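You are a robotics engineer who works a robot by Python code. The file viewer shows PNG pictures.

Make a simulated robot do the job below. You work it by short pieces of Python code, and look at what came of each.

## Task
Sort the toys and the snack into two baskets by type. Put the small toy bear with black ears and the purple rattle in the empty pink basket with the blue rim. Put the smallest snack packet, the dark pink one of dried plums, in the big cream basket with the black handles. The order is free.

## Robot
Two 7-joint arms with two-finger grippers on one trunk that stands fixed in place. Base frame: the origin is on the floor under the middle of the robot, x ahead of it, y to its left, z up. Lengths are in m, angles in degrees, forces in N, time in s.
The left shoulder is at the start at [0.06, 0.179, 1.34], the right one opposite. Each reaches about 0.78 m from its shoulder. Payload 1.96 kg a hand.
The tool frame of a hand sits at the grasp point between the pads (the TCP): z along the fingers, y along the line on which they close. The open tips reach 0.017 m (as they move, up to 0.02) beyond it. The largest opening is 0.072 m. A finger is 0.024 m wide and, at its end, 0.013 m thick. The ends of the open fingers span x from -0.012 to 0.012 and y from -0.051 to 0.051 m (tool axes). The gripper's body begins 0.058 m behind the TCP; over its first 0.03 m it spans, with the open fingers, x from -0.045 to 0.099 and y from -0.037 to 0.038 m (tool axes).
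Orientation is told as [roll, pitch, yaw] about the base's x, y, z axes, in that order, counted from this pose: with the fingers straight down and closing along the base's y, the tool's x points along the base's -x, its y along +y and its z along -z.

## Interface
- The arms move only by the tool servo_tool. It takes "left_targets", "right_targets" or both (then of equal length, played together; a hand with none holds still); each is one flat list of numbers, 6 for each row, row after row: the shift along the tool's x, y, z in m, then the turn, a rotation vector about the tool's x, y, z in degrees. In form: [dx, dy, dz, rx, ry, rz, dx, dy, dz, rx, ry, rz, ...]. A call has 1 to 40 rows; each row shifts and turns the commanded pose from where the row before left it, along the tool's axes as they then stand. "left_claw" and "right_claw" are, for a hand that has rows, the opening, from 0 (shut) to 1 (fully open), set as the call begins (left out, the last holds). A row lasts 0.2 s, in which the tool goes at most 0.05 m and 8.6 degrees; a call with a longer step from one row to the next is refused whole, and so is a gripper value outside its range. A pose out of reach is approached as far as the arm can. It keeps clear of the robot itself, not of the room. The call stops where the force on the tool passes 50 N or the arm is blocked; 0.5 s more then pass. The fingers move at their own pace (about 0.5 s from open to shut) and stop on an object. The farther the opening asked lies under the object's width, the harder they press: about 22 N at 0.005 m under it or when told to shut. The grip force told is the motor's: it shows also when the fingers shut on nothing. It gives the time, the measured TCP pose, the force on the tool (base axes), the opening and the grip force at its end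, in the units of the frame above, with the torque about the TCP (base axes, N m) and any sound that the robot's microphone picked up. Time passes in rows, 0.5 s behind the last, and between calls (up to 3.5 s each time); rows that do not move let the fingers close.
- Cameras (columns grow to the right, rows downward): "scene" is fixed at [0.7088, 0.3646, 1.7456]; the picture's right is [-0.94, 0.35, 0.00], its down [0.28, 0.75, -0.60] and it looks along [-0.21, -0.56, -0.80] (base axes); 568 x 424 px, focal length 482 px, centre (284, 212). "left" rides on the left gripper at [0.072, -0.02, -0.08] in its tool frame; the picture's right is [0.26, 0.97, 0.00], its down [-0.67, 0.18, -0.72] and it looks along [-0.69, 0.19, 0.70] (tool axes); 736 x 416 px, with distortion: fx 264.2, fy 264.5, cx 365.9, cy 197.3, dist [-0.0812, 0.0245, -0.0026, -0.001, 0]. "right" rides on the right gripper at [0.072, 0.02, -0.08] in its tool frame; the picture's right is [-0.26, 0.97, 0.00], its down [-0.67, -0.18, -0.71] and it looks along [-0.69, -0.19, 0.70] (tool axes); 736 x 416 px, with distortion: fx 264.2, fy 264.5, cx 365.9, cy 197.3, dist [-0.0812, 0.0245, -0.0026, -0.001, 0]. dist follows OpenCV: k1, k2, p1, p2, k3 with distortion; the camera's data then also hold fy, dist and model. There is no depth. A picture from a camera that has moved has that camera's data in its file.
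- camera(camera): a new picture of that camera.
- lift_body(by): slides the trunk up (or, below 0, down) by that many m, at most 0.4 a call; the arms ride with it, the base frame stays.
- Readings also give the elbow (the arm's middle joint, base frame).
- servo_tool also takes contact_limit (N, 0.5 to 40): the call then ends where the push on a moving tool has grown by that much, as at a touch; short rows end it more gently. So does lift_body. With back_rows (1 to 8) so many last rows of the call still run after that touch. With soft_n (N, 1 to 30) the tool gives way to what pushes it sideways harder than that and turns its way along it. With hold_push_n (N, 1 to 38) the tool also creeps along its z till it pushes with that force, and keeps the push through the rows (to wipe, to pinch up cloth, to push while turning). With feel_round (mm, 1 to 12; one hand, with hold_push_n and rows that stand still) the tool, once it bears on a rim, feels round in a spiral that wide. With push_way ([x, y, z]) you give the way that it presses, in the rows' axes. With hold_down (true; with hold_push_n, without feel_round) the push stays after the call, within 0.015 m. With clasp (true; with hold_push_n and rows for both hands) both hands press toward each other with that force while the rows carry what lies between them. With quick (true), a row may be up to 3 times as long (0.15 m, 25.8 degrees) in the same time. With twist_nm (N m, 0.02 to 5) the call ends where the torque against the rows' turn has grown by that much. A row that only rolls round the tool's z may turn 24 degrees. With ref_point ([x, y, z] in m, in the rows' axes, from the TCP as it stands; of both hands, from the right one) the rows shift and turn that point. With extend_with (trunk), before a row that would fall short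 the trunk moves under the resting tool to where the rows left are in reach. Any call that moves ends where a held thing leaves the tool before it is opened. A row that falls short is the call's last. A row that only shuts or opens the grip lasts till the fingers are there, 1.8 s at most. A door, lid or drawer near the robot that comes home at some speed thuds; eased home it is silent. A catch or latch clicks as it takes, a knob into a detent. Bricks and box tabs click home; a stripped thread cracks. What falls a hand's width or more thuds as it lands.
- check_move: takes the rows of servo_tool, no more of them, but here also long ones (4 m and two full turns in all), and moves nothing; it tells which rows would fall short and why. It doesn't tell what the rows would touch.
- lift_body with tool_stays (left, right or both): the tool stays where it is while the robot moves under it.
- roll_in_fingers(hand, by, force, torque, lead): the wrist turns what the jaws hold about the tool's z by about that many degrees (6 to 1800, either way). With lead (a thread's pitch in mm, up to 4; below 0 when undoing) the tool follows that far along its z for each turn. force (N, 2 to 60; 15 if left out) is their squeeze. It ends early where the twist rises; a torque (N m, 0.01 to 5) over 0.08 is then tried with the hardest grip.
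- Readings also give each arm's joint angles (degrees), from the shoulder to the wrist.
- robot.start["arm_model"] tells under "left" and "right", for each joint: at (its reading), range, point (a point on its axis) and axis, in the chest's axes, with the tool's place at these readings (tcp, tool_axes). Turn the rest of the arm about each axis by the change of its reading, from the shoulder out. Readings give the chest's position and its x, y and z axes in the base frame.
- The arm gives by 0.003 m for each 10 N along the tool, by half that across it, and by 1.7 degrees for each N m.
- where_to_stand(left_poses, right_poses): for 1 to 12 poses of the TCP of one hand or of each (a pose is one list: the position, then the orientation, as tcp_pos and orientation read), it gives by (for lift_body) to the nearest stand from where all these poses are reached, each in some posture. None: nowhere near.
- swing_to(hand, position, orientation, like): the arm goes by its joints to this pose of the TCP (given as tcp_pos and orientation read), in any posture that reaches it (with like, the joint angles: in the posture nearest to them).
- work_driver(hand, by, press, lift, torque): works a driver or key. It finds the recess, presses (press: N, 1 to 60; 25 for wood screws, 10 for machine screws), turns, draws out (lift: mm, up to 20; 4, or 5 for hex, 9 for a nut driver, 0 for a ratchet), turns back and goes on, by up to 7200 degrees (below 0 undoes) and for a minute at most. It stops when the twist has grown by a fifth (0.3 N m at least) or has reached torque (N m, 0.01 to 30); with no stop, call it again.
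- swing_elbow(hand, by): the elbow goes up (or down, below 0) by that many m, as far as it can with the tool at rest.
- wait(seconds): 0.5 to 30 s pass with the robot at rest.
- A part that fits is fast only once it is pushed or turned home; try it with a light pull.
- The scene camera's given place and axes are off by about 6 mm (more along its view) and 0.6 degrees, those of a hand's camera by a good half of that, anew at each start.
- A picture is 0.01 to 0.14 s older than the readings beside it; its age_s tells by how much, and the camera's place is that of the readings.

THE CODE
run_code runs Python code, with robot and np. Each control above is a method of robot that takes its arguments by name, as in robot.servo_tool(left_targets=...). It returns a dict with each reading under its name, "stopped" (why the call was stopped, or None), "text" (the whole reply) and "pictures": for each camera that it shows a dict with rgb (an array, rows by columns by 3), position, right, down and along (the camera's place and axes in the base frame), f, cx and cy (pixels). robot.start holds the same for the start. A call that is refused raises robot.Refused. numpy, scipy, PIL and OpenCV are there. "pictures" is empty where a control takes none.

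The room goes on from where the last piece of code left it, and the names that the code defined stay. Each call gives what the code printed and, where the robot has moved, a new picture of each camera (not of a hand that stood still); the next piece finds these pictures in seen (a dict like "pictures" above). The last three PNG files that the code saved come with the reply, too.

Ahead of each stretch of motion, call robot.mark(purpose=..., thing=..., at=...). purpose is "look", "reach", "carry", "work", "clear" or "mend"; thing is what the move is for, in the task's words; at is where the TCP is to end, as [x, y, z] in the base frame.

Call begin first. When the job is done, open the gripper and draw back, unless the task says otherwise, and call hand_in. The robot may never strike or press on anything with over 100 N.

Request:
begin()

```text
The code runs in /workdir/runs/start0.
clock: 0.0
left_tcp_pos: [0.3355, 0.061, 1.2519]
left_orientation: [0.0, 0.2, 0.0]
left_contact_force: [0.7, 0.6, 0.8]
left_moment: [0.01, -0.01, -0.01]
left_width: 0.072
left_gripper_force: 0.1
left_joint angles: [-21.3, -0.3, 1.9, 129.3, 0.0, 51.0, 23.2]
left_elbow: [0.0899, 0.1659, 1.6087]
right_tcp_pos: [0.4015, -0.3017, 1.2605]
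right_orientation: [-0.1, -0.1, 0.0]
right_contact_force: [-0.4, -0.6, -0.3]
right_moment: [-0.01, 0.0, 0.02]
right_width: 0.0719
right_gripper_force: 0.0
right_joint angles: [19.7, 10.6, -0.2, 114.1, 0.0, 55.0, -19.9]
right_elbow: [0.1372, -0.2082, 1.6016]
trunk travel left (down, up): [-0.885, 0.105]
chest position: [0.0019, -0.0001, 1.3397]
chest axes: [[1.0, -0.0002, -0.0012], [0.0002, 1.0, 0.0006], [0.0012, -0.0006, 1.0]]
at 0 s; pictures: scene, right, left
```

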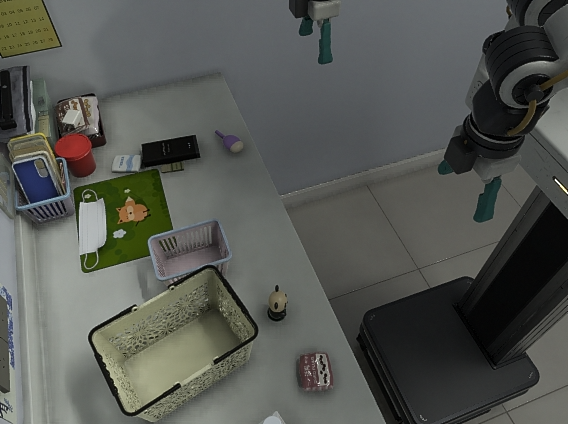

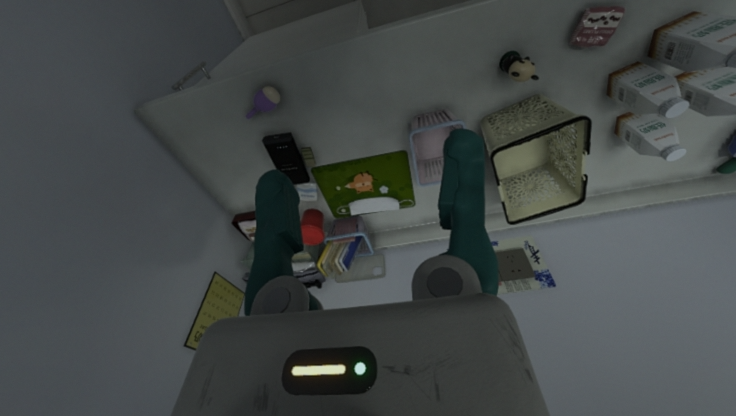

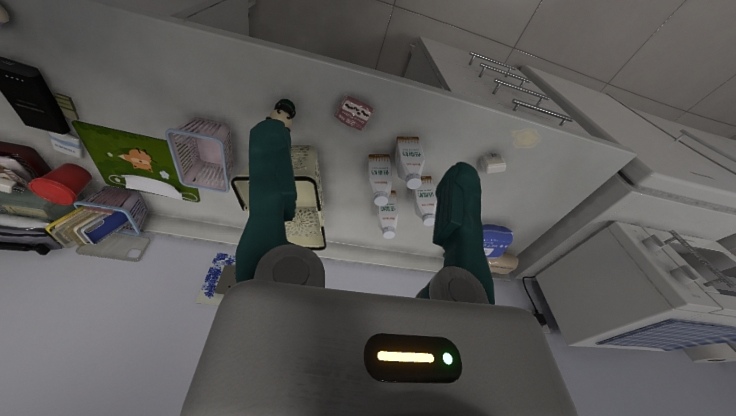

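```python
from PIL import Image
import cv2
print(robot.start.keys())
for k,p in robot.start['pictures'].items():
    print(k,{a:b for a,b in p.items() if a!='rgb'})
    im=Image.fromarray(p['rgb']); im.resize((im.width*2,im.height*2),Image.LANCZOS).save(f's_{k}.png')
print(robot.start['arm_model'])
print(robot.start['text'])
```

```text
dict_keys(['stopped', 'text', 'clock', 'left_tcp_pos', 'left_orientation', 'left_contact_force', 'left_moment', 'left_width', 'left_gripper_force', 'left_joint angles', 'left_elbow', 'right_tcp_pos', 'right_orientation', 'right_contact_force', 'right_moment', 'right_width', 'right_gripper_force', 'right_joint angles', 'right_elbow', 'trunk travel left (down, up)', 'chest position', 'chest axes', 'pictures', 'arm_model'])
scene {'position': array([0.7088, 0.3646, 1.7456]), 'right': array([-0.937 ,  0.3494,  0.    ]), 'down': array([ 0.2792,  0.7487, -0.6012]), 'along': array([-0.2101, -0.5634, -0.7991]), 'f': 482.1, 'cx': 284.0, 'cy': 212.0, 'age_s': 0.121}
right {'position': array([ 0.3288, -0.2833,  1.3403]), 'right': array([0.2635, 0.9647, 0.0013]), 'down': array([ 0.6717, -0.1844,  0.7175]), 'along': array([ 0.6923, -0.1882, -0.6966]), 'f': 264.2, 'cx': 365.9, 'cy': 197.3, 'fy': 264.5, 'dist': array([-0.0812,  0.0245, -0.0026, -0.001 ,  0.    ]), 'model': 'radial', 'age_s': 0.03}
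left {'position': array([0.2624, 0.0412, 1.3323]), 'right': array([-0.2609,  0.9654,  0.0019]), 'down': array([0.6761, 0.1812, 0.7142]), 'along': array([ 0.689 ,  0.1876, -0.7   ]), 'f': 264.2, 'cx': 365.9, 'cy': 197.3, 'fy': 264.5, 'dist': array([-0.0812,  0.0245, -0.0026, -0.001 ,  0.    ]), 'model': 'radial', 'age_s': 0.041}
{'left': {'at': [-21.32, -0.32, 1.87, 129.28, 0.01, 51.05, 23.16], 'range': [[-129.0, 129.0], [-18.0, 155.0], [-147.0, 147.0], [2.0, 147.0], [-164.0, 164.0], [-115.0, 55.0], [-172.0, 172.0]], 'point': [[0.0585, 0.1793, -0.0996], [0.0584, 0.1793, 0.0004], [0.0579, 0.1795, 0.0813], [0.0885, 0.1664, 0.2705], [0.1801, 0.1272, 0.2345], [0.3324, 0.0619, 0.1009], [0.3325, 0.0619, 0.0309]], 'axis': [[-0.0012, 0.0006, 1.0], [0.3636, 0.9316, -0.0001], [0.0063, -0.0026, -1.0], [0.3937, 0.9192, 0.0001], [-0.7156, 0.3064, 0.6277], [0.3936, 0.9193, 0.0], [-0.0011, 0.0005, 1.0]], 'slides': [False, False, False, False, False, False, False], 'tcp': [0.3326, 0.0618, -0.0871], 'tool_axes': [[-1.0, 0.0003, -0.0011], [0.0003, 1.0, -0.0005], [0.0011, -0.0005, -1.0]]}, 'right': {'at': [19.71, 10.62, -0.16, 114.12, -0.01, 55.0, -19.86], 'range': [[-129.0, 129.0], [-18.0, 155.0], [-147.0, 147.0], [2.0, 147.0], [-164.0, 164.0], [-115.0, 55.0], [-172.0, 172.0]], 'point': [[0.0585, -0.1778, -0.0994], [0.0584, -0.1778, 0.0006], [0.0724, -0.1828, 0.0802], [0.1369, -0.206, 0.2596], [0.2329, -0.2407, 0.2311], [0.3975, -0.3002, 0.11], [0.3979, -0.3004, 0.04]], 'axis': [[0.0012, -0.0006, -1.0], [0.3373, 0.9414, -0.0001], [0.1723, -0.0616, 0.9831], [0.3398, 0.9405, -0.0006], [0.7734, -0.2799, -0.5688], [0.3398, 0.9405, -0.0007], [0.0052, -0.0026, -1.0]], 'slides': [False, False, False, False, False, False, False], 'tcp': [0.3985, -0.3007, -0.078], 'tool_axes': [[-1.0, 0.0, -0.0052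], [0.0001, 1.0, -0.0026], [0.0052, -0.0026, -1.0]]}}
clock: 0.0
left_tcp_pos: [0.3355, 0.061, 1.2519]
left_orientation: [0.0, 0.2, 0.0]
left_contact_force: [0.7, 0.6, 0.8]
left_moment: [0.01, -0.01, -0.01]
left_width: 0.072
left_gripper_force: 0.1
left_joint angles: [-21.3, -0.3, 1.9, 129.3, 0.0, 51.0, 23.2]
left_elbow: [0.0899, 0.1659, 1.6087]
right_tcp_pos: [0.4015, -0.3017, 1.2605]
right_orientation: [-0.1, -0.1, 0.0]
right_contact_force: [-0.4, -0.6, -0.3]
right_moment: [-0.01, 0.0, 0.02]
right_width: 0.0719
right_gripper_force: 0.0
right_joint angles: [19.7, 10.6, -0.2, 114.1, 0.0, 55.0, -19.9]
right_elbow: [0.1372, -0.2082, 1.6016]
trunk travel left (down, up): [-0.885, 0.105]
chest position: [0.0019, -0.0001, 1.3397]
chest axes: [[1.0, -0.0002, -0.0012], [0.0002, 1.0, 0.0006], [0.0012, -0.0006, 1.0]]
at 0 s; pictures: s_scene.png, s_right.png, s_left.png
```

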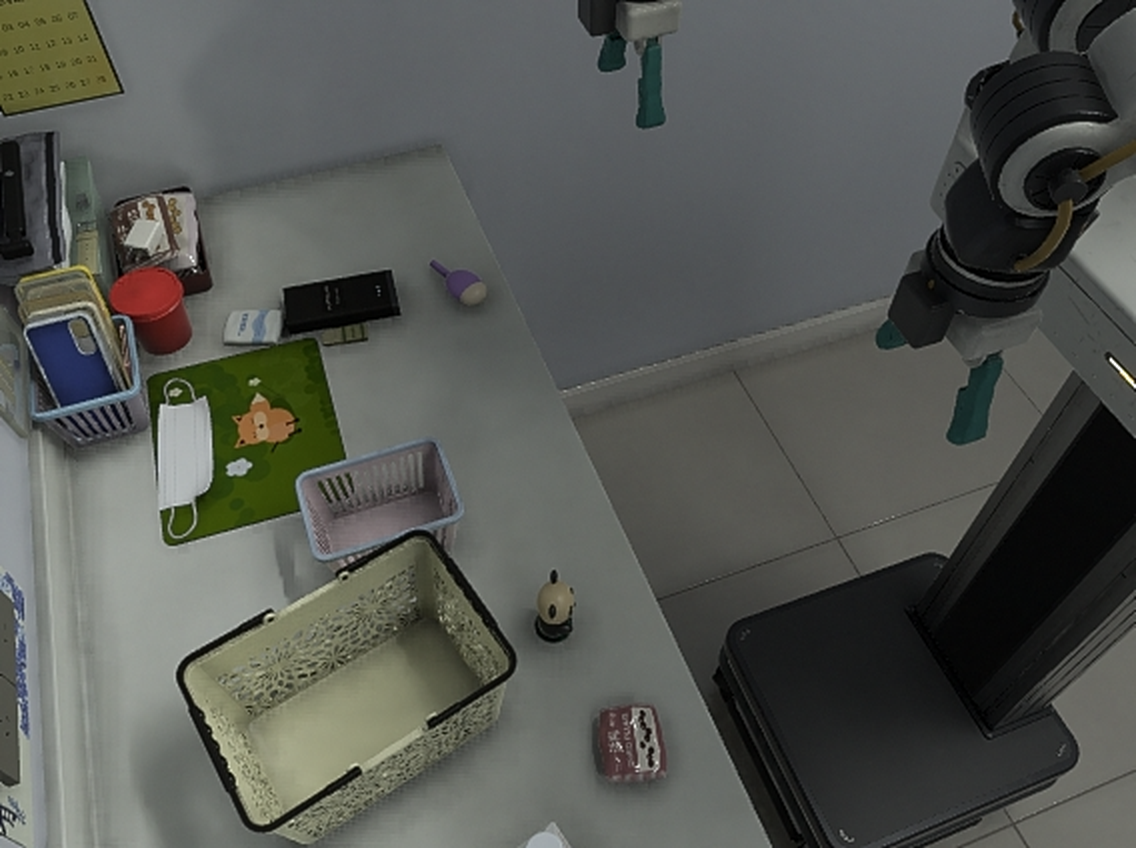

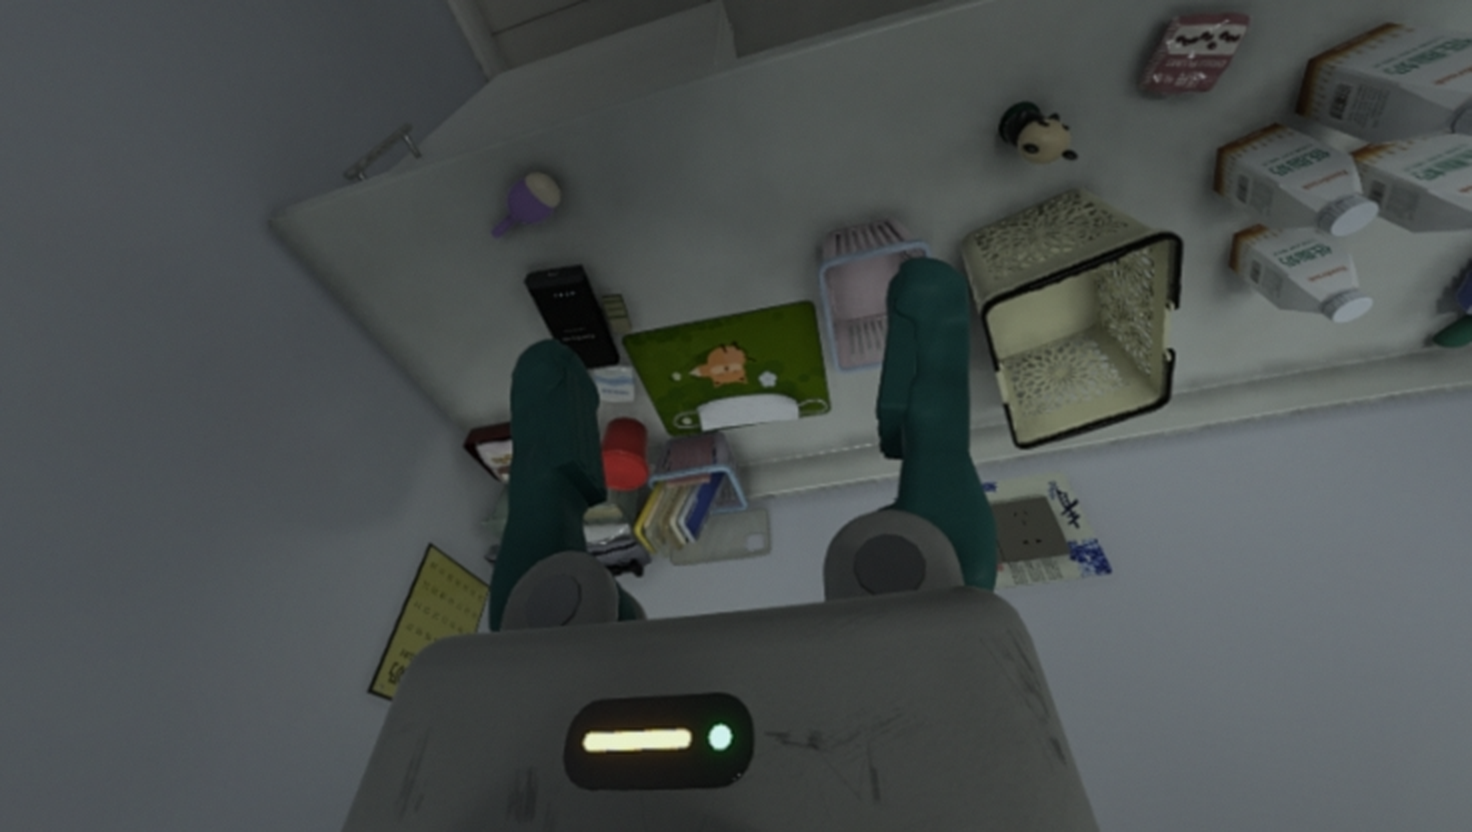

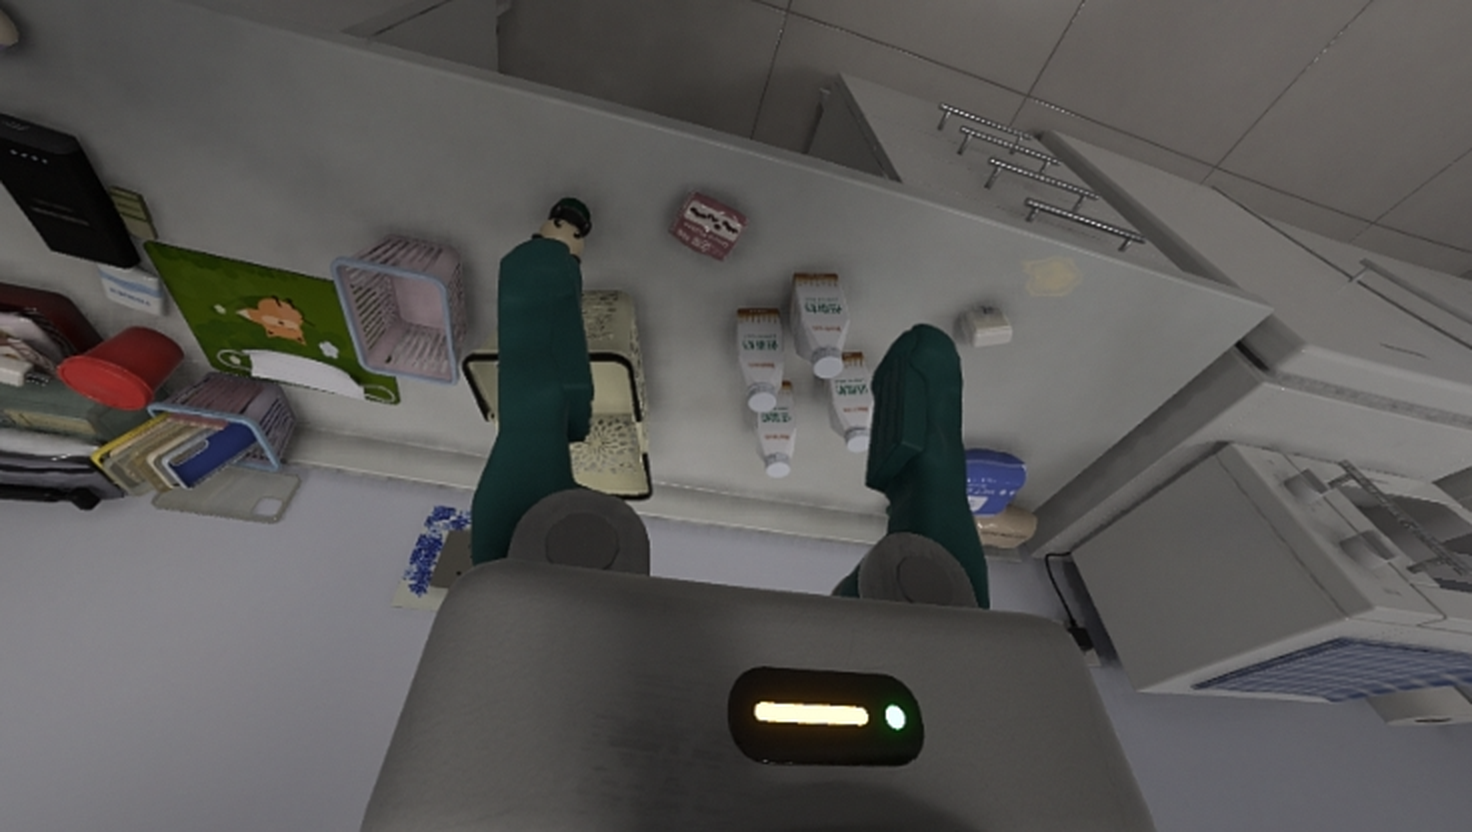

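```python
S=robot.start['pictures']
def ray(p,u,v):
    if 'dist' in p:
        K=np.array([[p['f'],0,p['cx']],[0,p['fy'],p['cy']],[0,0,1]])
        x,y=cv2.undistortPointsIter(np.array([[[u,v]]],float),K,np.array(p['dist'],float),None,None,(3,100,1e-9))[0,0]
    else: x,y=(u-p['cx'])/p['f'],(v-p['cy'])/p['f']
    d=x*p['right']+y*p['down']+p['along']
    return np.array(p['position']),d/np.linalg.norm(d)
def tri(*obs):
    A=np.zeros((3,3));b=np.zeros(3);rs=[ray(*o) for o in obs]
    for o,d in rs:
        M=np.eye(3)-np.outer(d,d);A+=M;b+=M@o
    X=np.linalg.solve(A,b)
    return X.round(4),[round(float(np.linalg.norm(np.cross(X-o,d))),4) for o,d in rs]
def onz(p,u,v,z):
    o,d=ray(p,u,v);return (o+d*(z-o[2])/d[2]).round(4)
def proj(p,X):
    X=np.array(X,float)-p['position'];c=np.array([X@p['right'],X@p['down'],X@p['along']])
    if 'dist' in p:
        K=np.array([[p['f'],0,p['cx']],[0,p['fy'],p['cy']],[0,0,1]])
        return cv2.projectPoints(c[None],np.zeros(3),np.zeros(3),K,np.array(p['dist'],float))[0][0,0]
    return np.array([p['cx']+p['f']*c[0]/c[2],p['cy']+p['f']*c[1]/c[2]])
from PIL import ImageDraw
def crop(p,box,s=8,g=0.7,step=10):
    a=(255*(p['rgb']/255.)**g).astype(np.uint8)
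    im=Image.fromarray(a).crop(box);im=im.resize((im.width*s,im.height*s),Image.BICUBIC)
    d=ImageDraw.Draw(im)
    for u in range((box[0]//step+1)*step,box[2],step):
        x=(u+.5-box[0])*s;d.line([x,0,x,7],fill='yellow');d.text((x+2,7),str(u),fill='yellow')
    for v in range((box[1]//step+1)*step,box[3],step):
        y=(v+.5-box[1])*s;d.line([0,y,7,y],fill='yellow');d.text((9,y-5),str(v),fill='yellow')
    return im
def sheet(ims,name,cols=3):
    w=max(i.width for i in ims);h=max(i.height for i in ims)
    o=Image.new('RGB',(w*cols,h*((len(ims)+cols-1)//cols)))
    for k,i in enumerate(ims):o.paste(i,(w*(k%cols),h*(k//cols)))
    o.save(name)
def bx(u,v,r=30):return (u-r,v-r,u+r,v+r)
sheet([crop(S['scene'],bx(278,303)),crop(S['right'],bx(519,66)),crop(S['left'],bx(283,115)),
crop(S['scene'],bx(315,371)),crop(S['right'],bx(597,30)),crop(S['left'],bx(354,113)),
crop(S['scene'],bx(230,142)),crop(S['right'],bx(264,101)),crop(S['left'],bx(30,30))],'a.png')
s,r,l=S['scene'],S['right'],S['left']
print('table corner',tri((s,221,72),(r,135,110)))
print('mat corners',tri((s,157.5,169),(r,312,168),(l,72,120)))
print('mat far',tri((s,82,272),(r,415,205),(l,200,202)))
print('fox',tri((s,131,211),(r,363,183),(l,137,159)))
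print('rattle',tri((s,233,143),(r,267,98)))
print('bear head',tri((s,278,301),(r,521,70)))
print('packet',tri((s,315,371),(r,598,27),(l,354,113)))
print('pink',tri((s,217,219),(r,410,132),(l,166,130)),tri((s,231,256),(r,463,122),(l,219,139)),tri((s,148,238),(r,418,184),(l,181,184)),tri((s,159,281),(l,228,191)))
print('cream',tri((s,211,266),(r,492,152),(l,232,178)),tri((s,257,331),(r,589,117),(l,315,179)),tri((s,89,335),(r,509,223)),tri((s,128,416),(r,585,201),(l,325,248)))
```

```text
table corner (array([ 0.4548, -0.8634,  0.8086]), [0.0076, 0.0076])
mat corners (array([ 0.7199, -0.5409,  0.8033]), [0.0056, 0.0046, 0.0032])
mat far (array([ 0.9413, -0.2969,  0.7991]), [0.0056, 0.0031, 0.0026])
fox (array([ 0.807 , -0.4272,  0.8037]), [0.006, 0.0059, 0.0046])
rattle (array([ 0.5112, -0.5466,  0.822 ]), [0.0046, 0.0046])
bear head (array([ 0.5659, -0.0558,  0.8561]), [0.0009, 0.0009])
packet (array([0.5399, 0.0902, 0.8107]), [0.0022, 0.0039, 0.0051])
pink (array([ 0.6268, -0.2744,  0.8829]), [0.0027, 0.0014, 0.002]) (array([ 0.6257, -0.171 ,  0.8839]), [0.0024, 0.004, 0.0053]) (array([ 0.7788, -0.2779,  0.8807]), [0.0038, 0.0037, 0.0004]) (array([ 0.7801, -0.1708,  0.8757]), [0.0017, 0.0017])
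cream (array([ 0.6732, -0.1305,  0.9363]), [0.0022, 0.0019, 0.003]) (array([0.6324, 0.0312, 0.9407]), [0.0046, 0.0041, 0.0073]) (array([ 0.9124, -0.0709,  0.9384]), [0.0002, 0.0002]) (array([0.8684, 0.092 , 0.9416]), [0.0024, 0.0037, 0.0047])
at 0 s; pictures: a.png
```

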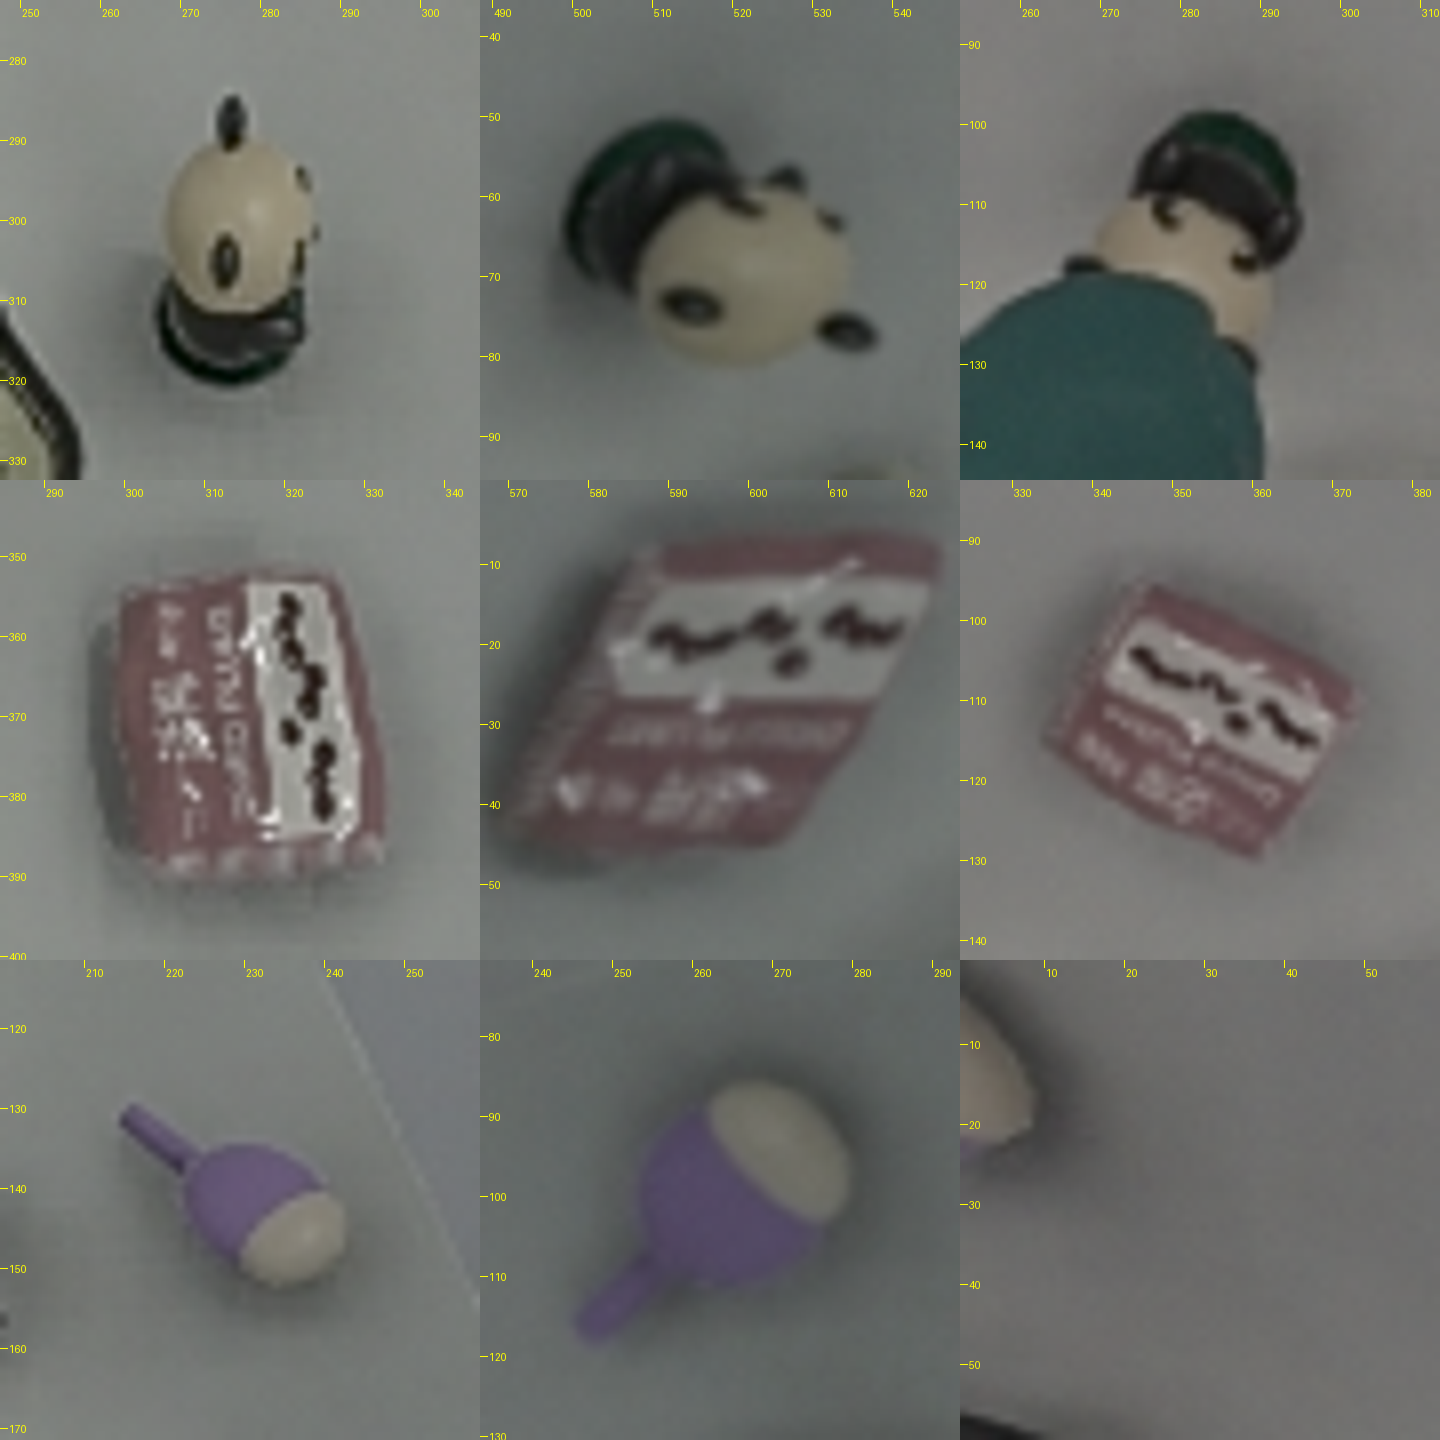

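```python
print('ear1',tri((s,276.5,287.5),(r,515,73.5),(l,268,117.5)))
print('ear2',tri((s,275.5,305),(r,534.5,77),(l,287.5,129)))
print('head',tri((s,277.3,300.3),(r,521.5,70),(l,280.5,119)))
print('nose',tri((s,286.5,301.5),(r,527,58)))
print('base',tri((s,276.3,312.5),(r,509.5,61.5),(l,284.5,108)))
print('packet dot',tri((s,320.7,371.8),(r,605.2,22.2),(l,358,112.7)))
for z in (.81,):
  for p,cs in ((s,[(299.5,354.5),(326,352),(333,388),(302.5,390)]),(r,[(569,43),(587,7.5),(624.5,7),(604,45)]),(l,[(333.5,115),(346,95),(374,109),(361,130)])):
    P=np.array([onz(p,*c,z) for c in cs]);print(P[:,:2].tolist(),P.mean(0),np.linalg.norm(P-np.roll(P,1,0),axis=1))
print('rattle tip',tri((s,215.3,130.5),(r,246.7,116.5)))
print('rattle neck',tri((s,223,137),(r,256,108)))
print('rattle ctr',tri((s,232.3,143),(r,266.3,98.3)))
print('rattle end',tri((s,239,147),(r,275,90)))
sheet([crop(s,(135,205,245,300),7),crop(r,(395,100,505,195),7),crop(l,(150,105,260,200),7)],'a.png',2)
for h,poses in (('right',[[.51,-.547,.82,0,0,0],[.7,-.225,.83,0,0,0],[.7,-.225,.83,0,0,90],[.566,-.056,.85,0,0,0]]),('left',[[.54,.09,.82,0,0,0],[.54,.09,.82,0,0,-80],[.74,-.02,.83,0,0,-80]])):
    for p in poses:
        print(h,p,robot.where_to_stand(**{h+'_poses':[p]})['text'])
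```

```text
ear1 (array([ 0.5592, -0.0755,  0.8714]), [0.002, 0.0038, 0.0048])
ear2 (array([ 0.5747, -0.0387,  0.8713]), [0.0027, 0.003, 0.0047])
head (array([ 0.5651, -0.0558,  0.8546]), [0.0021, 0.0024, 0.0036])
nose (array([ 0.5486, -0.0482,  0.855 ]), [0.0008, 0.0008])
base (array([ 0.5684, -0.0569,  0.8016]), [0.0006, 0.0023, 0.0027])
packet dot (array([0.5325, 0.097 , 0.817 ]), [0.0011, 0.0034, 0.0039])
[[0.5578, 0.0477], [0.5064, 0.0614], [0.522, 0.1308], [0.5778, 0.1139]] [0.541   0.08845 0.81   ] [0.06915519 0.05319445 0.07113171 0.05830309]
[[0.5591, 0.0489], [0.5064, 0.0649], [0.5226, 0.128], [0.5794, 0.116]] [0.541875 0.08945  0.81    ] [0.07010349 0.05507531 0.06514637 0.05805377]
[[0.5505, 0.0478], [0.4998, 0.0645], [0.5146, 0.1282], [0.571, 0.1143]] [0.533975 0.0887   0.81    ] [0.06958807 0.05337958 0.06539671 0.05808761]
rattle tip (array([ 0.5409, -0.6192,  0.8115]), [0.0055, 0.0055])
rattle neck (array([ 0.5282, -0.5867,  0.8126]), [0.0051, 0.0051])
rattle ctr (array([ 0.5124, -0.5497,  0.8193]), [0.0047, 0.0047])
rattle end (array([ 0.5005, -0.5216,  0.8258]), [0.006, 0.006])
right [0.51, -0.547, 0.82, 0, 0, 0] by: None
right [0.7, -0.225, 0.83, 0, 0, 0] by: None
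right [0.7, -0.225, 0.83, 0, 0, 90] by: None
right [0.566, -0.056, 0.85, 0, 0, 0] by: -0.3
left [0.54, 0.09, 0.82, 0, 0, 0] by: -0.3
left [0.54, 0.09, 0.82, 0, 0, -80] by: -0.3
left [0.74, -0.02, 0.83, 0, 0, -80] by: None
at 0 s; pictures: scene, a.png
```

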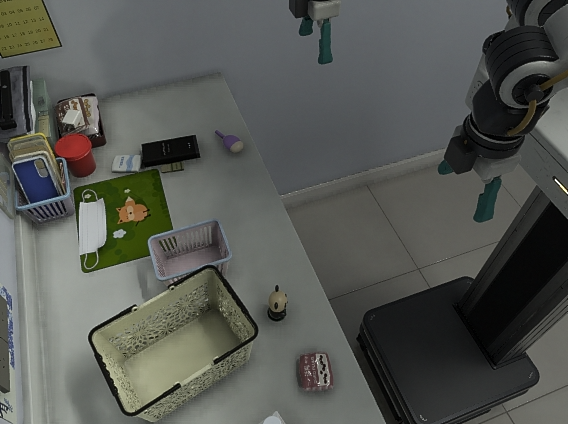

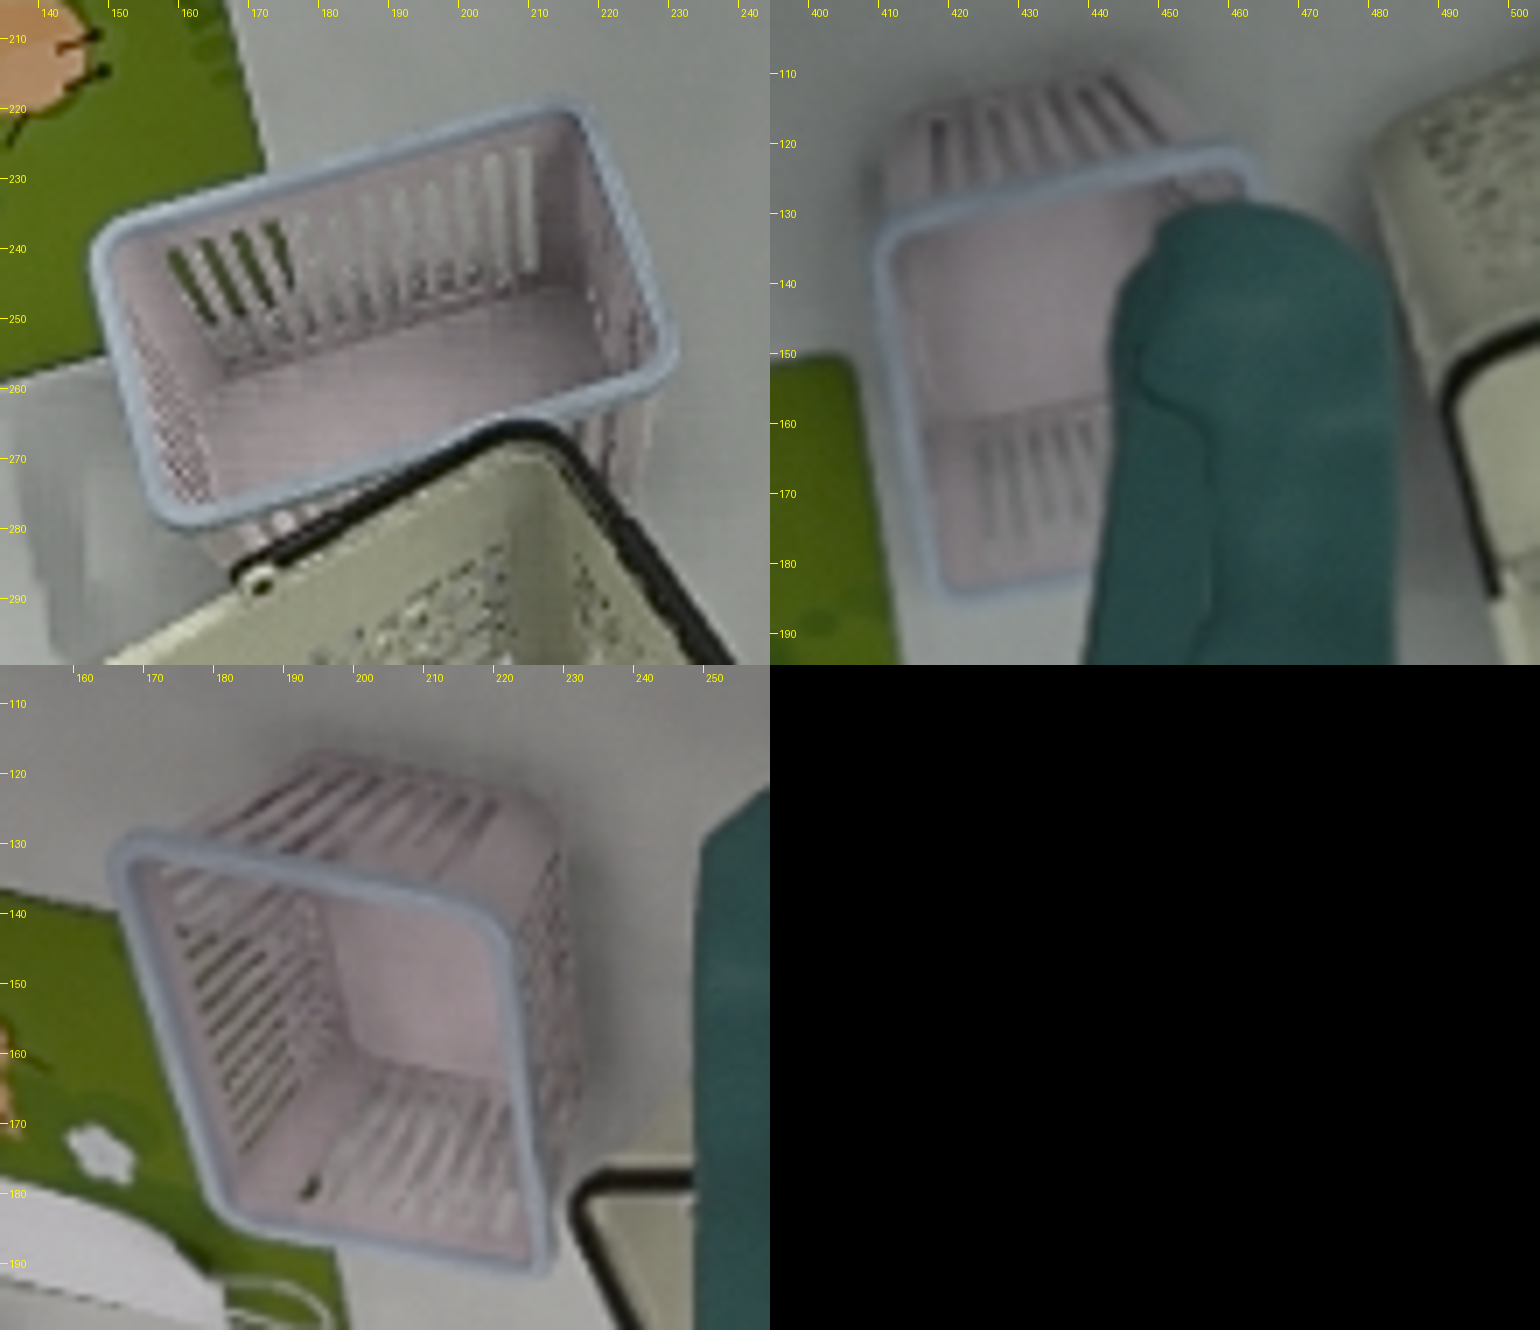

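```python
from scipy.spatial.transform import Rotation as Rot, Slerp
from scipy.optimize import least_squares
R0=np.diag([-1.,1,-1])
def ori2R(o):return Rot.from_euler('xyz',o,degrees=True).as_matrix()@R0
def R2ori(R):return Rot.from_matrix(R@R0).as_euler('xyz',degrees=True)
AM=robot.start['arm_model']
def fk(h,q,cz):
    m=AM[h];R=np.eye(3);t=np.zeros(3);pts=[]
    for i in range(7):
        p=np.array(m['point'][i]);a=np.array(m['axis'][i]);a=a/np.linalg.norm(a)
        pts.append(R@p+t)
        Ri=Rot.from_rotvec(a*np.radians(q[i]-m['at'][i])).as_matrix()
        t=t+R@(p-Ri@p);R=R@Ri
    c=np.array([0.0019,0,cz])
    return R@np.array(m['tcp'])+t+c,R@np.array(m['tool_axes']).T,np.array(pts)+c
def ik(h,P,R,cz,q0):
    rg=np.array(AM[h]['range'])
    q0=np.clip(q0,rg[:,0]+.01,rg[:,1]-.01)
    def f(q):
        p,r_,_=fk(h,q,cz)
        return np.r_[(p-P)*1000,Rot.from_matrix(r_@R.T).as_rotvec()*200,(q-q0)*.01]
    o=least_squares(f,q0,bounds=(rg[:,0],rg[:,1]))
    return o.x,np.linalg.norm(o.fun[:3]),np.degrees(np.linalg.norm(o.fun[3:6])/200)
def pose(yaw,t,az):
    # yaw about vertical, then fingers leaned by t toward azimuth az
    a=np.radians(az);ax=np.array([np.sin(a),-np.cos(a),0])
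    return Rot.from_rotvec(ax*np.radians(t)).as_matrix()@ori2R([0,0,yaw])
print(pose(0,30,0)[:,2])
def drawbox(im,p,box,s_,P,R,lo,hi,col):
    d=ImageDraw.Draw(im);import itertools
    cs=list(itertools.product(*zip(lo,hi)))
    for a in cs:
        for b in cs:
            if sum(x!=y for x,y in zip(a,b))==1:
                A=(proj(p,P+R@a)+.5-box[:2])*s_;B=(proj(p,P+R@b)+.5-box[:2])*s_
                d.line([*A,*B],fill=col)
box=(420,10,568,235);im=crop(s,box,5,.5)
P=np.array(robot.start['left_tcp_pos']);R=ori2R(robot.start['left_orientation'])
im2=im.copy()
drawbox(im2,s,box,5,P,R,(-.045,-.037,-.088),(.099,.038,-.058),'red')
drawbox(im2,s,box,5,P,R,(-.012,-.051,0),(.012,.051,.017),'red')
sheet([im,im2],'a.png',2)
print('pink floor',onz(s,165,258,.803),onz(s,218,245,.803),onz(l,200,160,.803),onz(r,417,161,.803),onz(l,195,117,.8),onz(l,229,125,.8),onz(r,413,116,.8),onz(r,448,108,.8))
print('cream floor',onz(s,123,359,.803),onz(s,215,307,.803),onz(s,150,421,.8),onz(s,249,361,.8))
crop(s,(80,255,270,424),6).save('b.png')
```

```text
[ 0.5        0.        -0.8660254]
pink floor [ 0.7614 -0.2718  0.803 ] [ 0.6384 -0.2636  0.803 ] [ 0.7628 -0.2631  0.803 ] [ 0.7687 -0.2667  0.803 ] [ 0.6378 -0.2553  0.8   ] [ 0.6401 -0.1805  0.8   ] [ 0.6415 -0.2583  0.8   ] [ 0.6418 -0.1803  0.8   ]
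cream floor [ 0.8891 -0.0689  0.803 ] [ 0.6873 -0.114   0.803 ] [0.8617 0.0648 0.8   ] [0.6552 0.0215 0.8   ]
at 0 s; pictures: a.png, b.png
```

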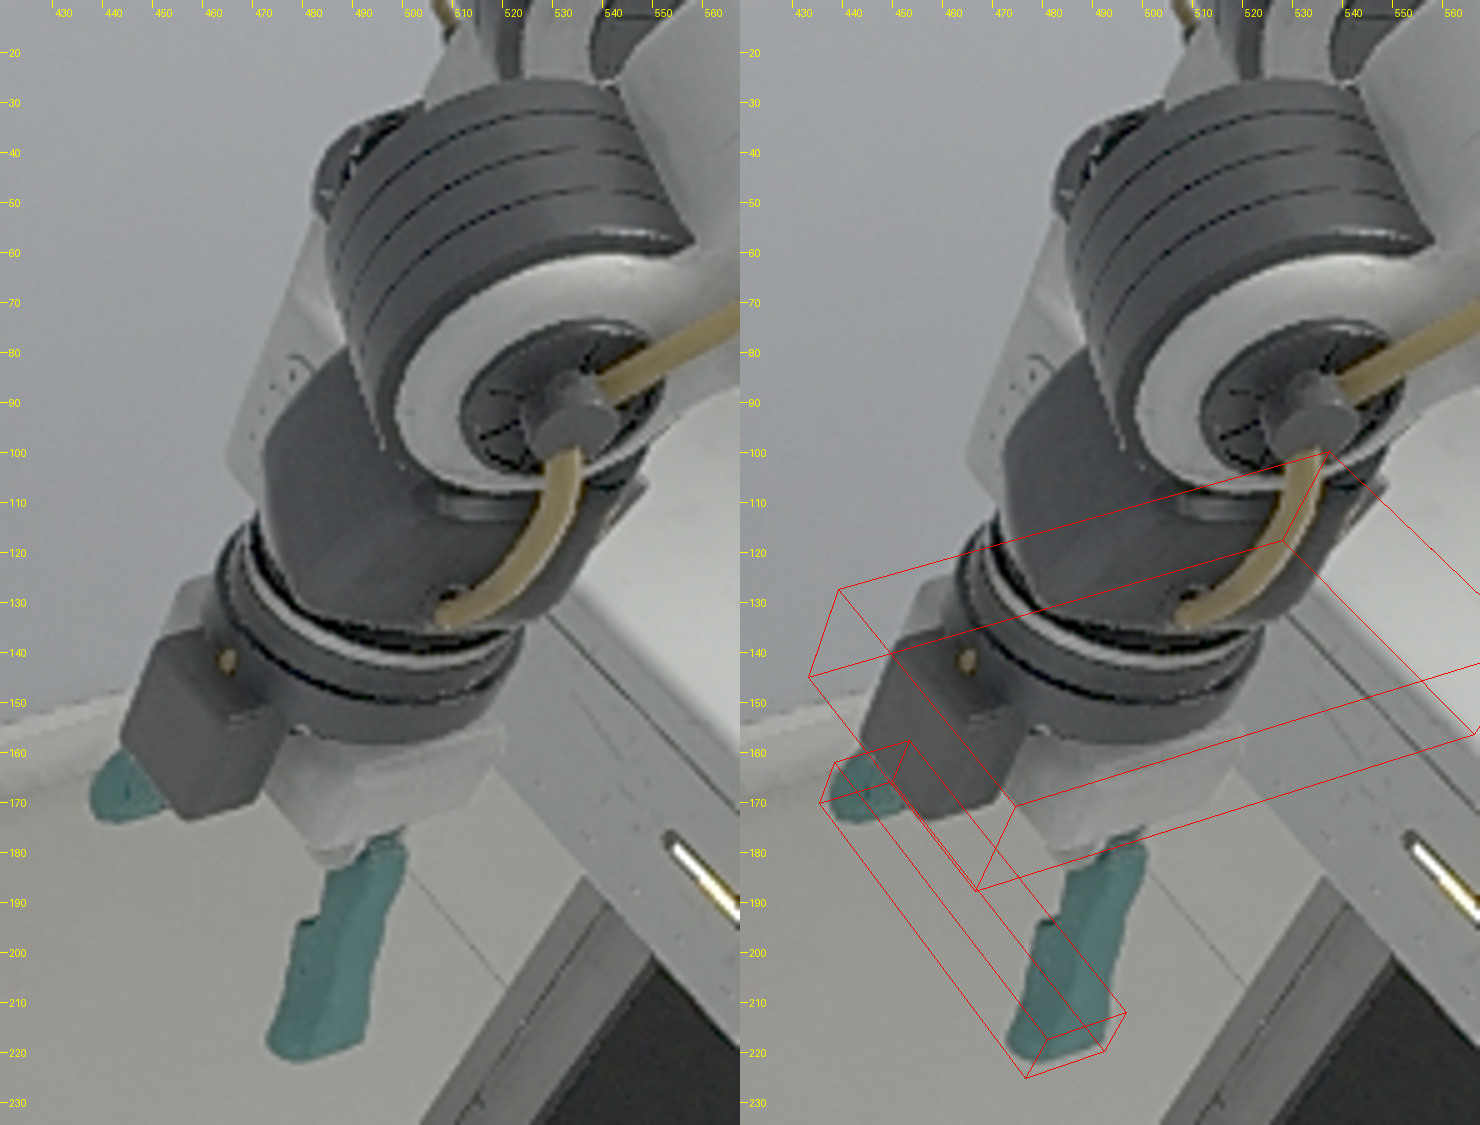

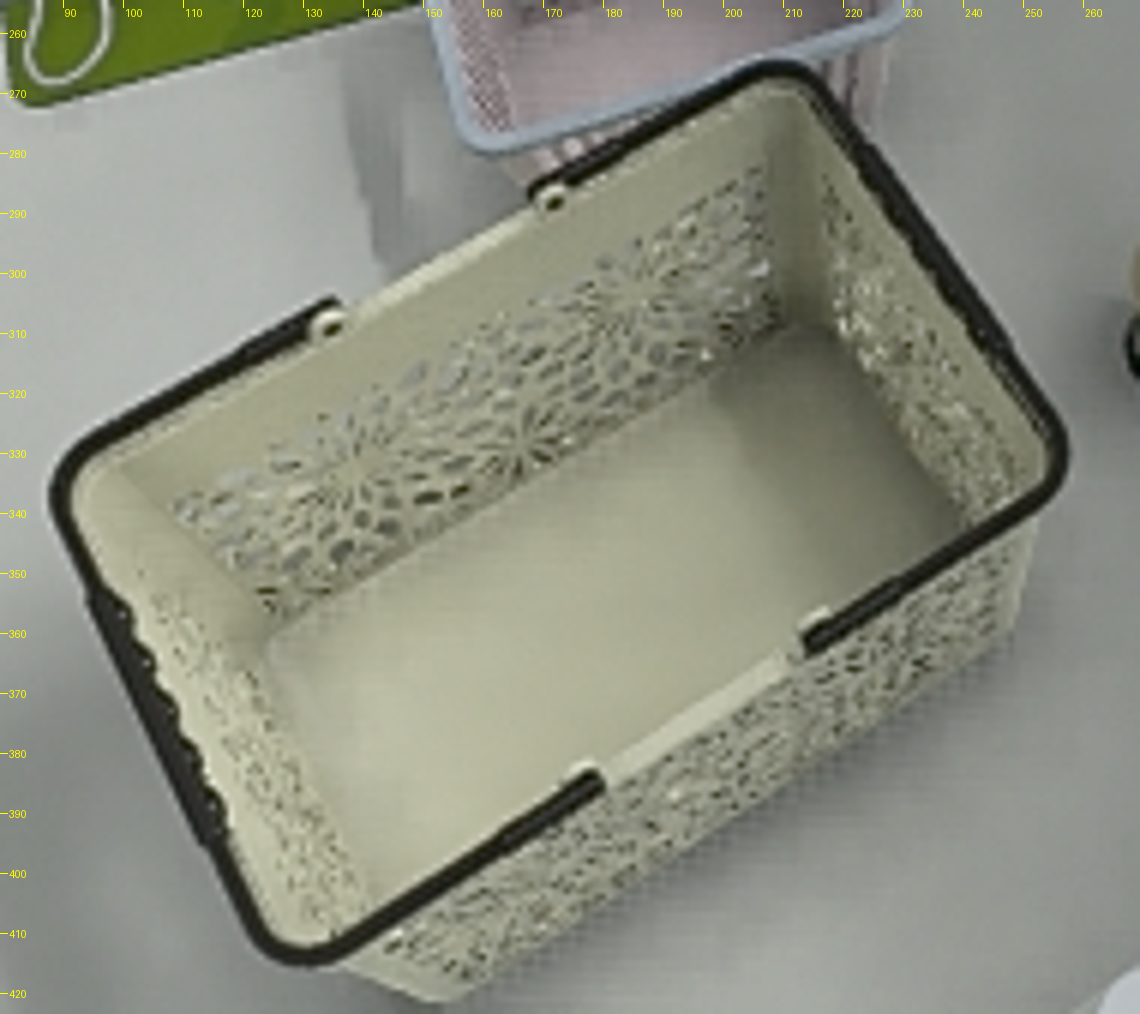

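```python
keys=[('right',[.5125,-.55,.825],112.4,-67.6),('right',[.52,-.52,.93],120,-60),('right',[.675,-.222,.84],165,-10),('right',[.675,-.222,.93],165,-10),
('right',[.565,-.056,.86],170,0),('right',[.565,-.09,.96],170,0),('right',[.735,-.215,.865],165,-5),('right',[.72,-.215,.96],165,-5),
('left',[.538,.089,.82],74.4,-15.6),('left',[.54,.089,.98],74.4,-15.6),('left',[.72,-.03,.91],74.4,-18),('left',[.7,-.03,.98],74.4,-18)]
for cz in (1.06,1.09,1.12,1.15):
    out=[]
    for h,P,yaw,az in keys:
        q0=np.array([10,60,0,60,0,50,-150.]) if h=='right' else np.array([-15,60,0,60,0,50,90.])
        ok=[t for t in range(0,61,4) if max(ik(h,np.array(P),pose(yaw,t,az),cz,q0)[1:])<.3]
        out.append(ok[0] if ok else None)
    print(cz,out)
```

```text
1.06 [12, 16, 16, 20, 4, 12, 32, 28, 0, 12, 36, 32]
1.09 [8, 12, 16, 16, 0, 8, 32, 28, 0, 8, 36, 32]
1.12 [8, 12, 16, 16, 0, 4, 32, 28, 0, 4, 36, 28]
1.15 [8, 8, 16, 16, 0, 4, 36, 24, 0, 0, 40, 28]
at 0 s; pictures: none, as the robot has not moved
```

```python
from scipy.interpolate import PchipInterpolator
last=robot.start
def cur(h):return np.array(last[h+'_tcp_pos']),ori2R(last[h+'_orientation'])
def plan(h,wps,v=.04,w=8.,start=None,nmin=3):
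    P0,Rs=start or cur(h)
    Ps=[P0]+[np.array(p,float) for p,_ in wps];Rs=Rot.from_matrix([Rs]+[R for _,R in wps])
    c=[0]
    for i in range(1,len(Ps)):
        c.append(c[-1]+max(np.linalg.norm(Ps[i]-Ps[i-1])/v,np.degrees((Rs[i]*Rs[i-1].inv()).magnitude())/w,1e-3))
    pi=PchipInterpolator(c,np.array(Ps));sl=Slerp(c,Rs)
    n=max(nmin,int(np.ceil(c[-1]))+1)
    while True:
        wt=np.array([min(1,(i+1)/2.5,(n-i)/2.5) for i in range(n)]);u=np.clip(np.r_[0,np.cumsum(wt)]/wt.sum()*c[-1],0,c[-1])
        PP=pi(u);RR=sl(u).as_matrix()
        rows=np.array([np.r_[RR[i].T@(PP[i+1]-PP[i]),Rot.from_matrix(RR[i].T@RR[i+1]).as_rotvec(degrees=True)] for i in range(n)])
        if np.linalg.norm(rows[:,:3],axis=1).max()<min(.049,v*1.2) and np.linalg.norm(rows[:,3:],axis=1).max()<8.5:return rows,PP,RR
        n+=1
def show(h):
    print({k.replace(h+'_',''):last[k] for k in last if k.startswith(h+'_') or k in('stopped','chest position','clock') or 'sound' in k})
def check(h,wps,**k):
    rows,_,_=plan(h,wps,**k);o=robot.check_move(**{h+'_targets':rows.ravel().tolist()});print(len(rows),o['text']);return o
def go(h,wps,claw=None,v=.04,w=8.,**kw):
    global last
    rows,_,_=plan(h,wps,v,w)
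    a={h+'_targets':rows.ravel().tolist()}
    if claw is not None:a[h+'_claw']=claw
    last=robot.servo_tool(**a,**kw);show(h)
    P,R=cur(h);print('err',(P-wps[-1][0]).round(4),round(np.degrees(Rot.from_matrix(R@wps[-1][1].T).magnitude()),2))
    return last
def grip(h,c):
    global last
    last=robot.servo_tool(**{h+'_targets':[0]*6,h+'_claw':c});show(h);return last
Rr=pose(112.4,16,-67.6);Gr=np.array([.5125,-.55,.823]);pre=Gr-.085*Rr[:,2]
robot.mark(purpose='reach',thing='purple rattle',at=Gr.tolist())
last=robot.lift_body(by=-.24);show('right')
o=check('right',[(pre,Rr),(Gr,Rr)]);print(o.keys())
```

```text
{'stopped': None, 'clock': 3.5, 'tcp_pos': [0.4012, -0.3037, 1.0202], 'orientation': [-0.1, 0.0, 0.0], 'contact_force': [-1.1, -0.5, -0.1], 'moment': [0.03, -0.01, 0.0], 'width': 0.0719, 'gripper_force': 0.0, 'joint angles': [19.8, 10.6, -0.1, 114.1, 0.0, 55.2, -19.9], 'elbow': [0.1362, -0.2077, 1.357], 'chest position': [0.0006, 0.0001, 1.1007]}
18 right hand would fall short: row 3 (row 3: joint 6 at its end (1 is at the shoulder); short by 0.023 m and 8.0 degrees; another posture of the arm reaches the last pose; with extend_with the robot looks for a place from which the rows are in reach)
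dict_keys(['stopped', 'text', 'right hand would fall short', 'pictures'])
at 4 s; pictures: scene, right, left
```

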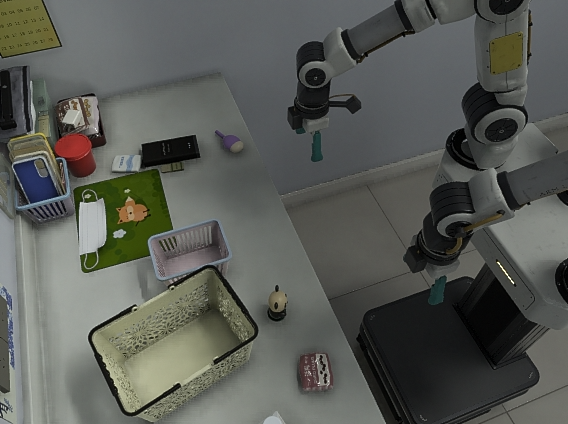

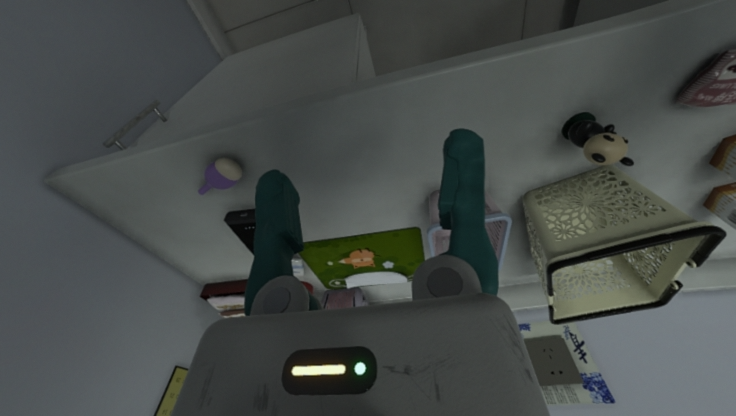

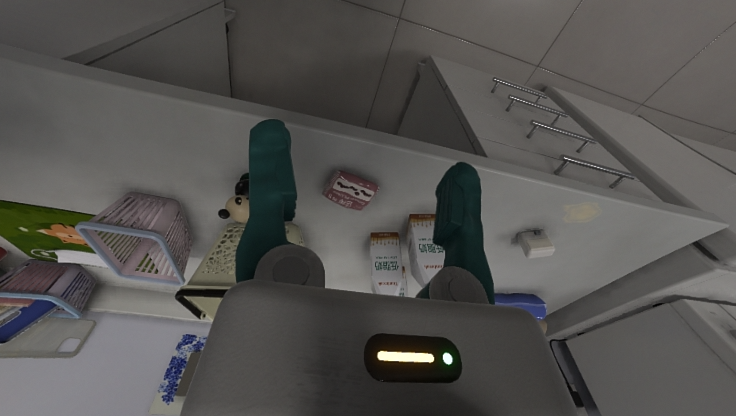

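```python
s1,r1,l1=seen['scene'],seen['right'],seen['left']
sheet([crop(r1,bx(221,175,40),6),crop(r1,bx(598,140,40),6),crop(l1,bx(240,200,40),6),crop(l1,bx(352,190,40),6)],'a.png',2)
crop(s1,(270,20,420,180),7,.5).save('b.png')
def sim(h,wps,start=None,q=None,pr=True,**k):
    rows,PP,RR=plan(h,wps,start=start,**k);q=np.array(last[h+'_joint angles']) if q is None else q
    for P,R in zip(PP,RR):
        q,e,a=ik(h,P,R,last['chest position'][2],q)
        if pr:print(P.round(3),q.round(0),round(e,1),round(a,1))
    return q
P0,_=cur('right')
Rr=pose(112.4,18,-67.6);pre=Gr-.085*Rr[:,2]
wps=[(P0+(pre-P0)*.35+[.01,.01,-.01],pose(39,9,-40)),(pre,Rr)]
sim('right',wps+[(Gr,Rr)]);check('right',wps+[(Gr,Rr)]);
```

```text
[ 0.401 -0.304  1.02 ] [ 20.  11.  -0. 114.  -0.  55. -20.] 0.0 0.0
[ 0.405 -0.309  1.016] [ 20.  13.  -0. 113.  -1.  54. -23.] 0.0 0.0
[ 0.413 -0.319  1.007] [ 21.  15.   0. 112.  -2.  52. -30.] 0.0 0.0
[ 0.423 -0.332  0.996] [ 23.  18.   1. 110.  -3.  49. -37.] 0.0 0.0
[ 0.432 -0.346  0.986] [ 25.  20.   2. 109.  -4.  46. -45.] 0.0 0.0
[ 0.441 -0.36   0.976] [ 27.  23.   3. 107.  -5.  43. -54.] 0.0 0.0
[ 0.448 -0.375  0.968] [ 29.  25.   4. 105.  -6.  41. -62.] 0.0 0.0
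[ 0.455 -0.391  0.96 ] [ 31.  29.   5. 102.  -9.  41. -69.] 0.0 0.0
[ 0.462 -0.407  0.955] [ 32.  32.   5.  98. -11.  42. -76.] 0.0 0.0
[ 0.469 -0.425  0.95 ] [ 34.  35.   6.  94. -14.  43. -84.] 0.0 0.0
[ 0.475 -0.443  0.945] [ 35.  38.   7.  91. -16.  43. -91.] 0.0 0.0
[ 0.48  -0.461  0.94 ] [ 37.  41.   8.  87. -18.  44. -99.] 0.0 0.0
[ 0.486 -0.478  0.934] [  38.   44.    9.   83.  -21.   44. -107.] 0.0 0.0
[ 0.492 -0.495  0.927] [  40.   47.   10.   79.  -23.   44. -114.] 0.0 0.0
[ 0.497 -0.511  0.917] [  41.   50.   11.   76.  -25.   43. -122.] 0.0 0.0
[ 0.502 -0.525  0.905] [  42.   54.   11.   72.  -28.   42. -130.] 0.0 0.0
[ 0.507 -0.537  0.877] [  42.   59.   11.   67.  -28.   42. -131.] 0.0 0.0
[ 0.511 -0.546  0.841] [  42.   66.   11.   61.  -29.   40. -131.] 0.0 0.0
[ 0.512 -0.55   0.823] [  42.   70.   10.   58.  -29.   40. -132.] 0.0 0.0
18 every row is in reach
at 4 s; pictures: scene, a.png, b.png
```

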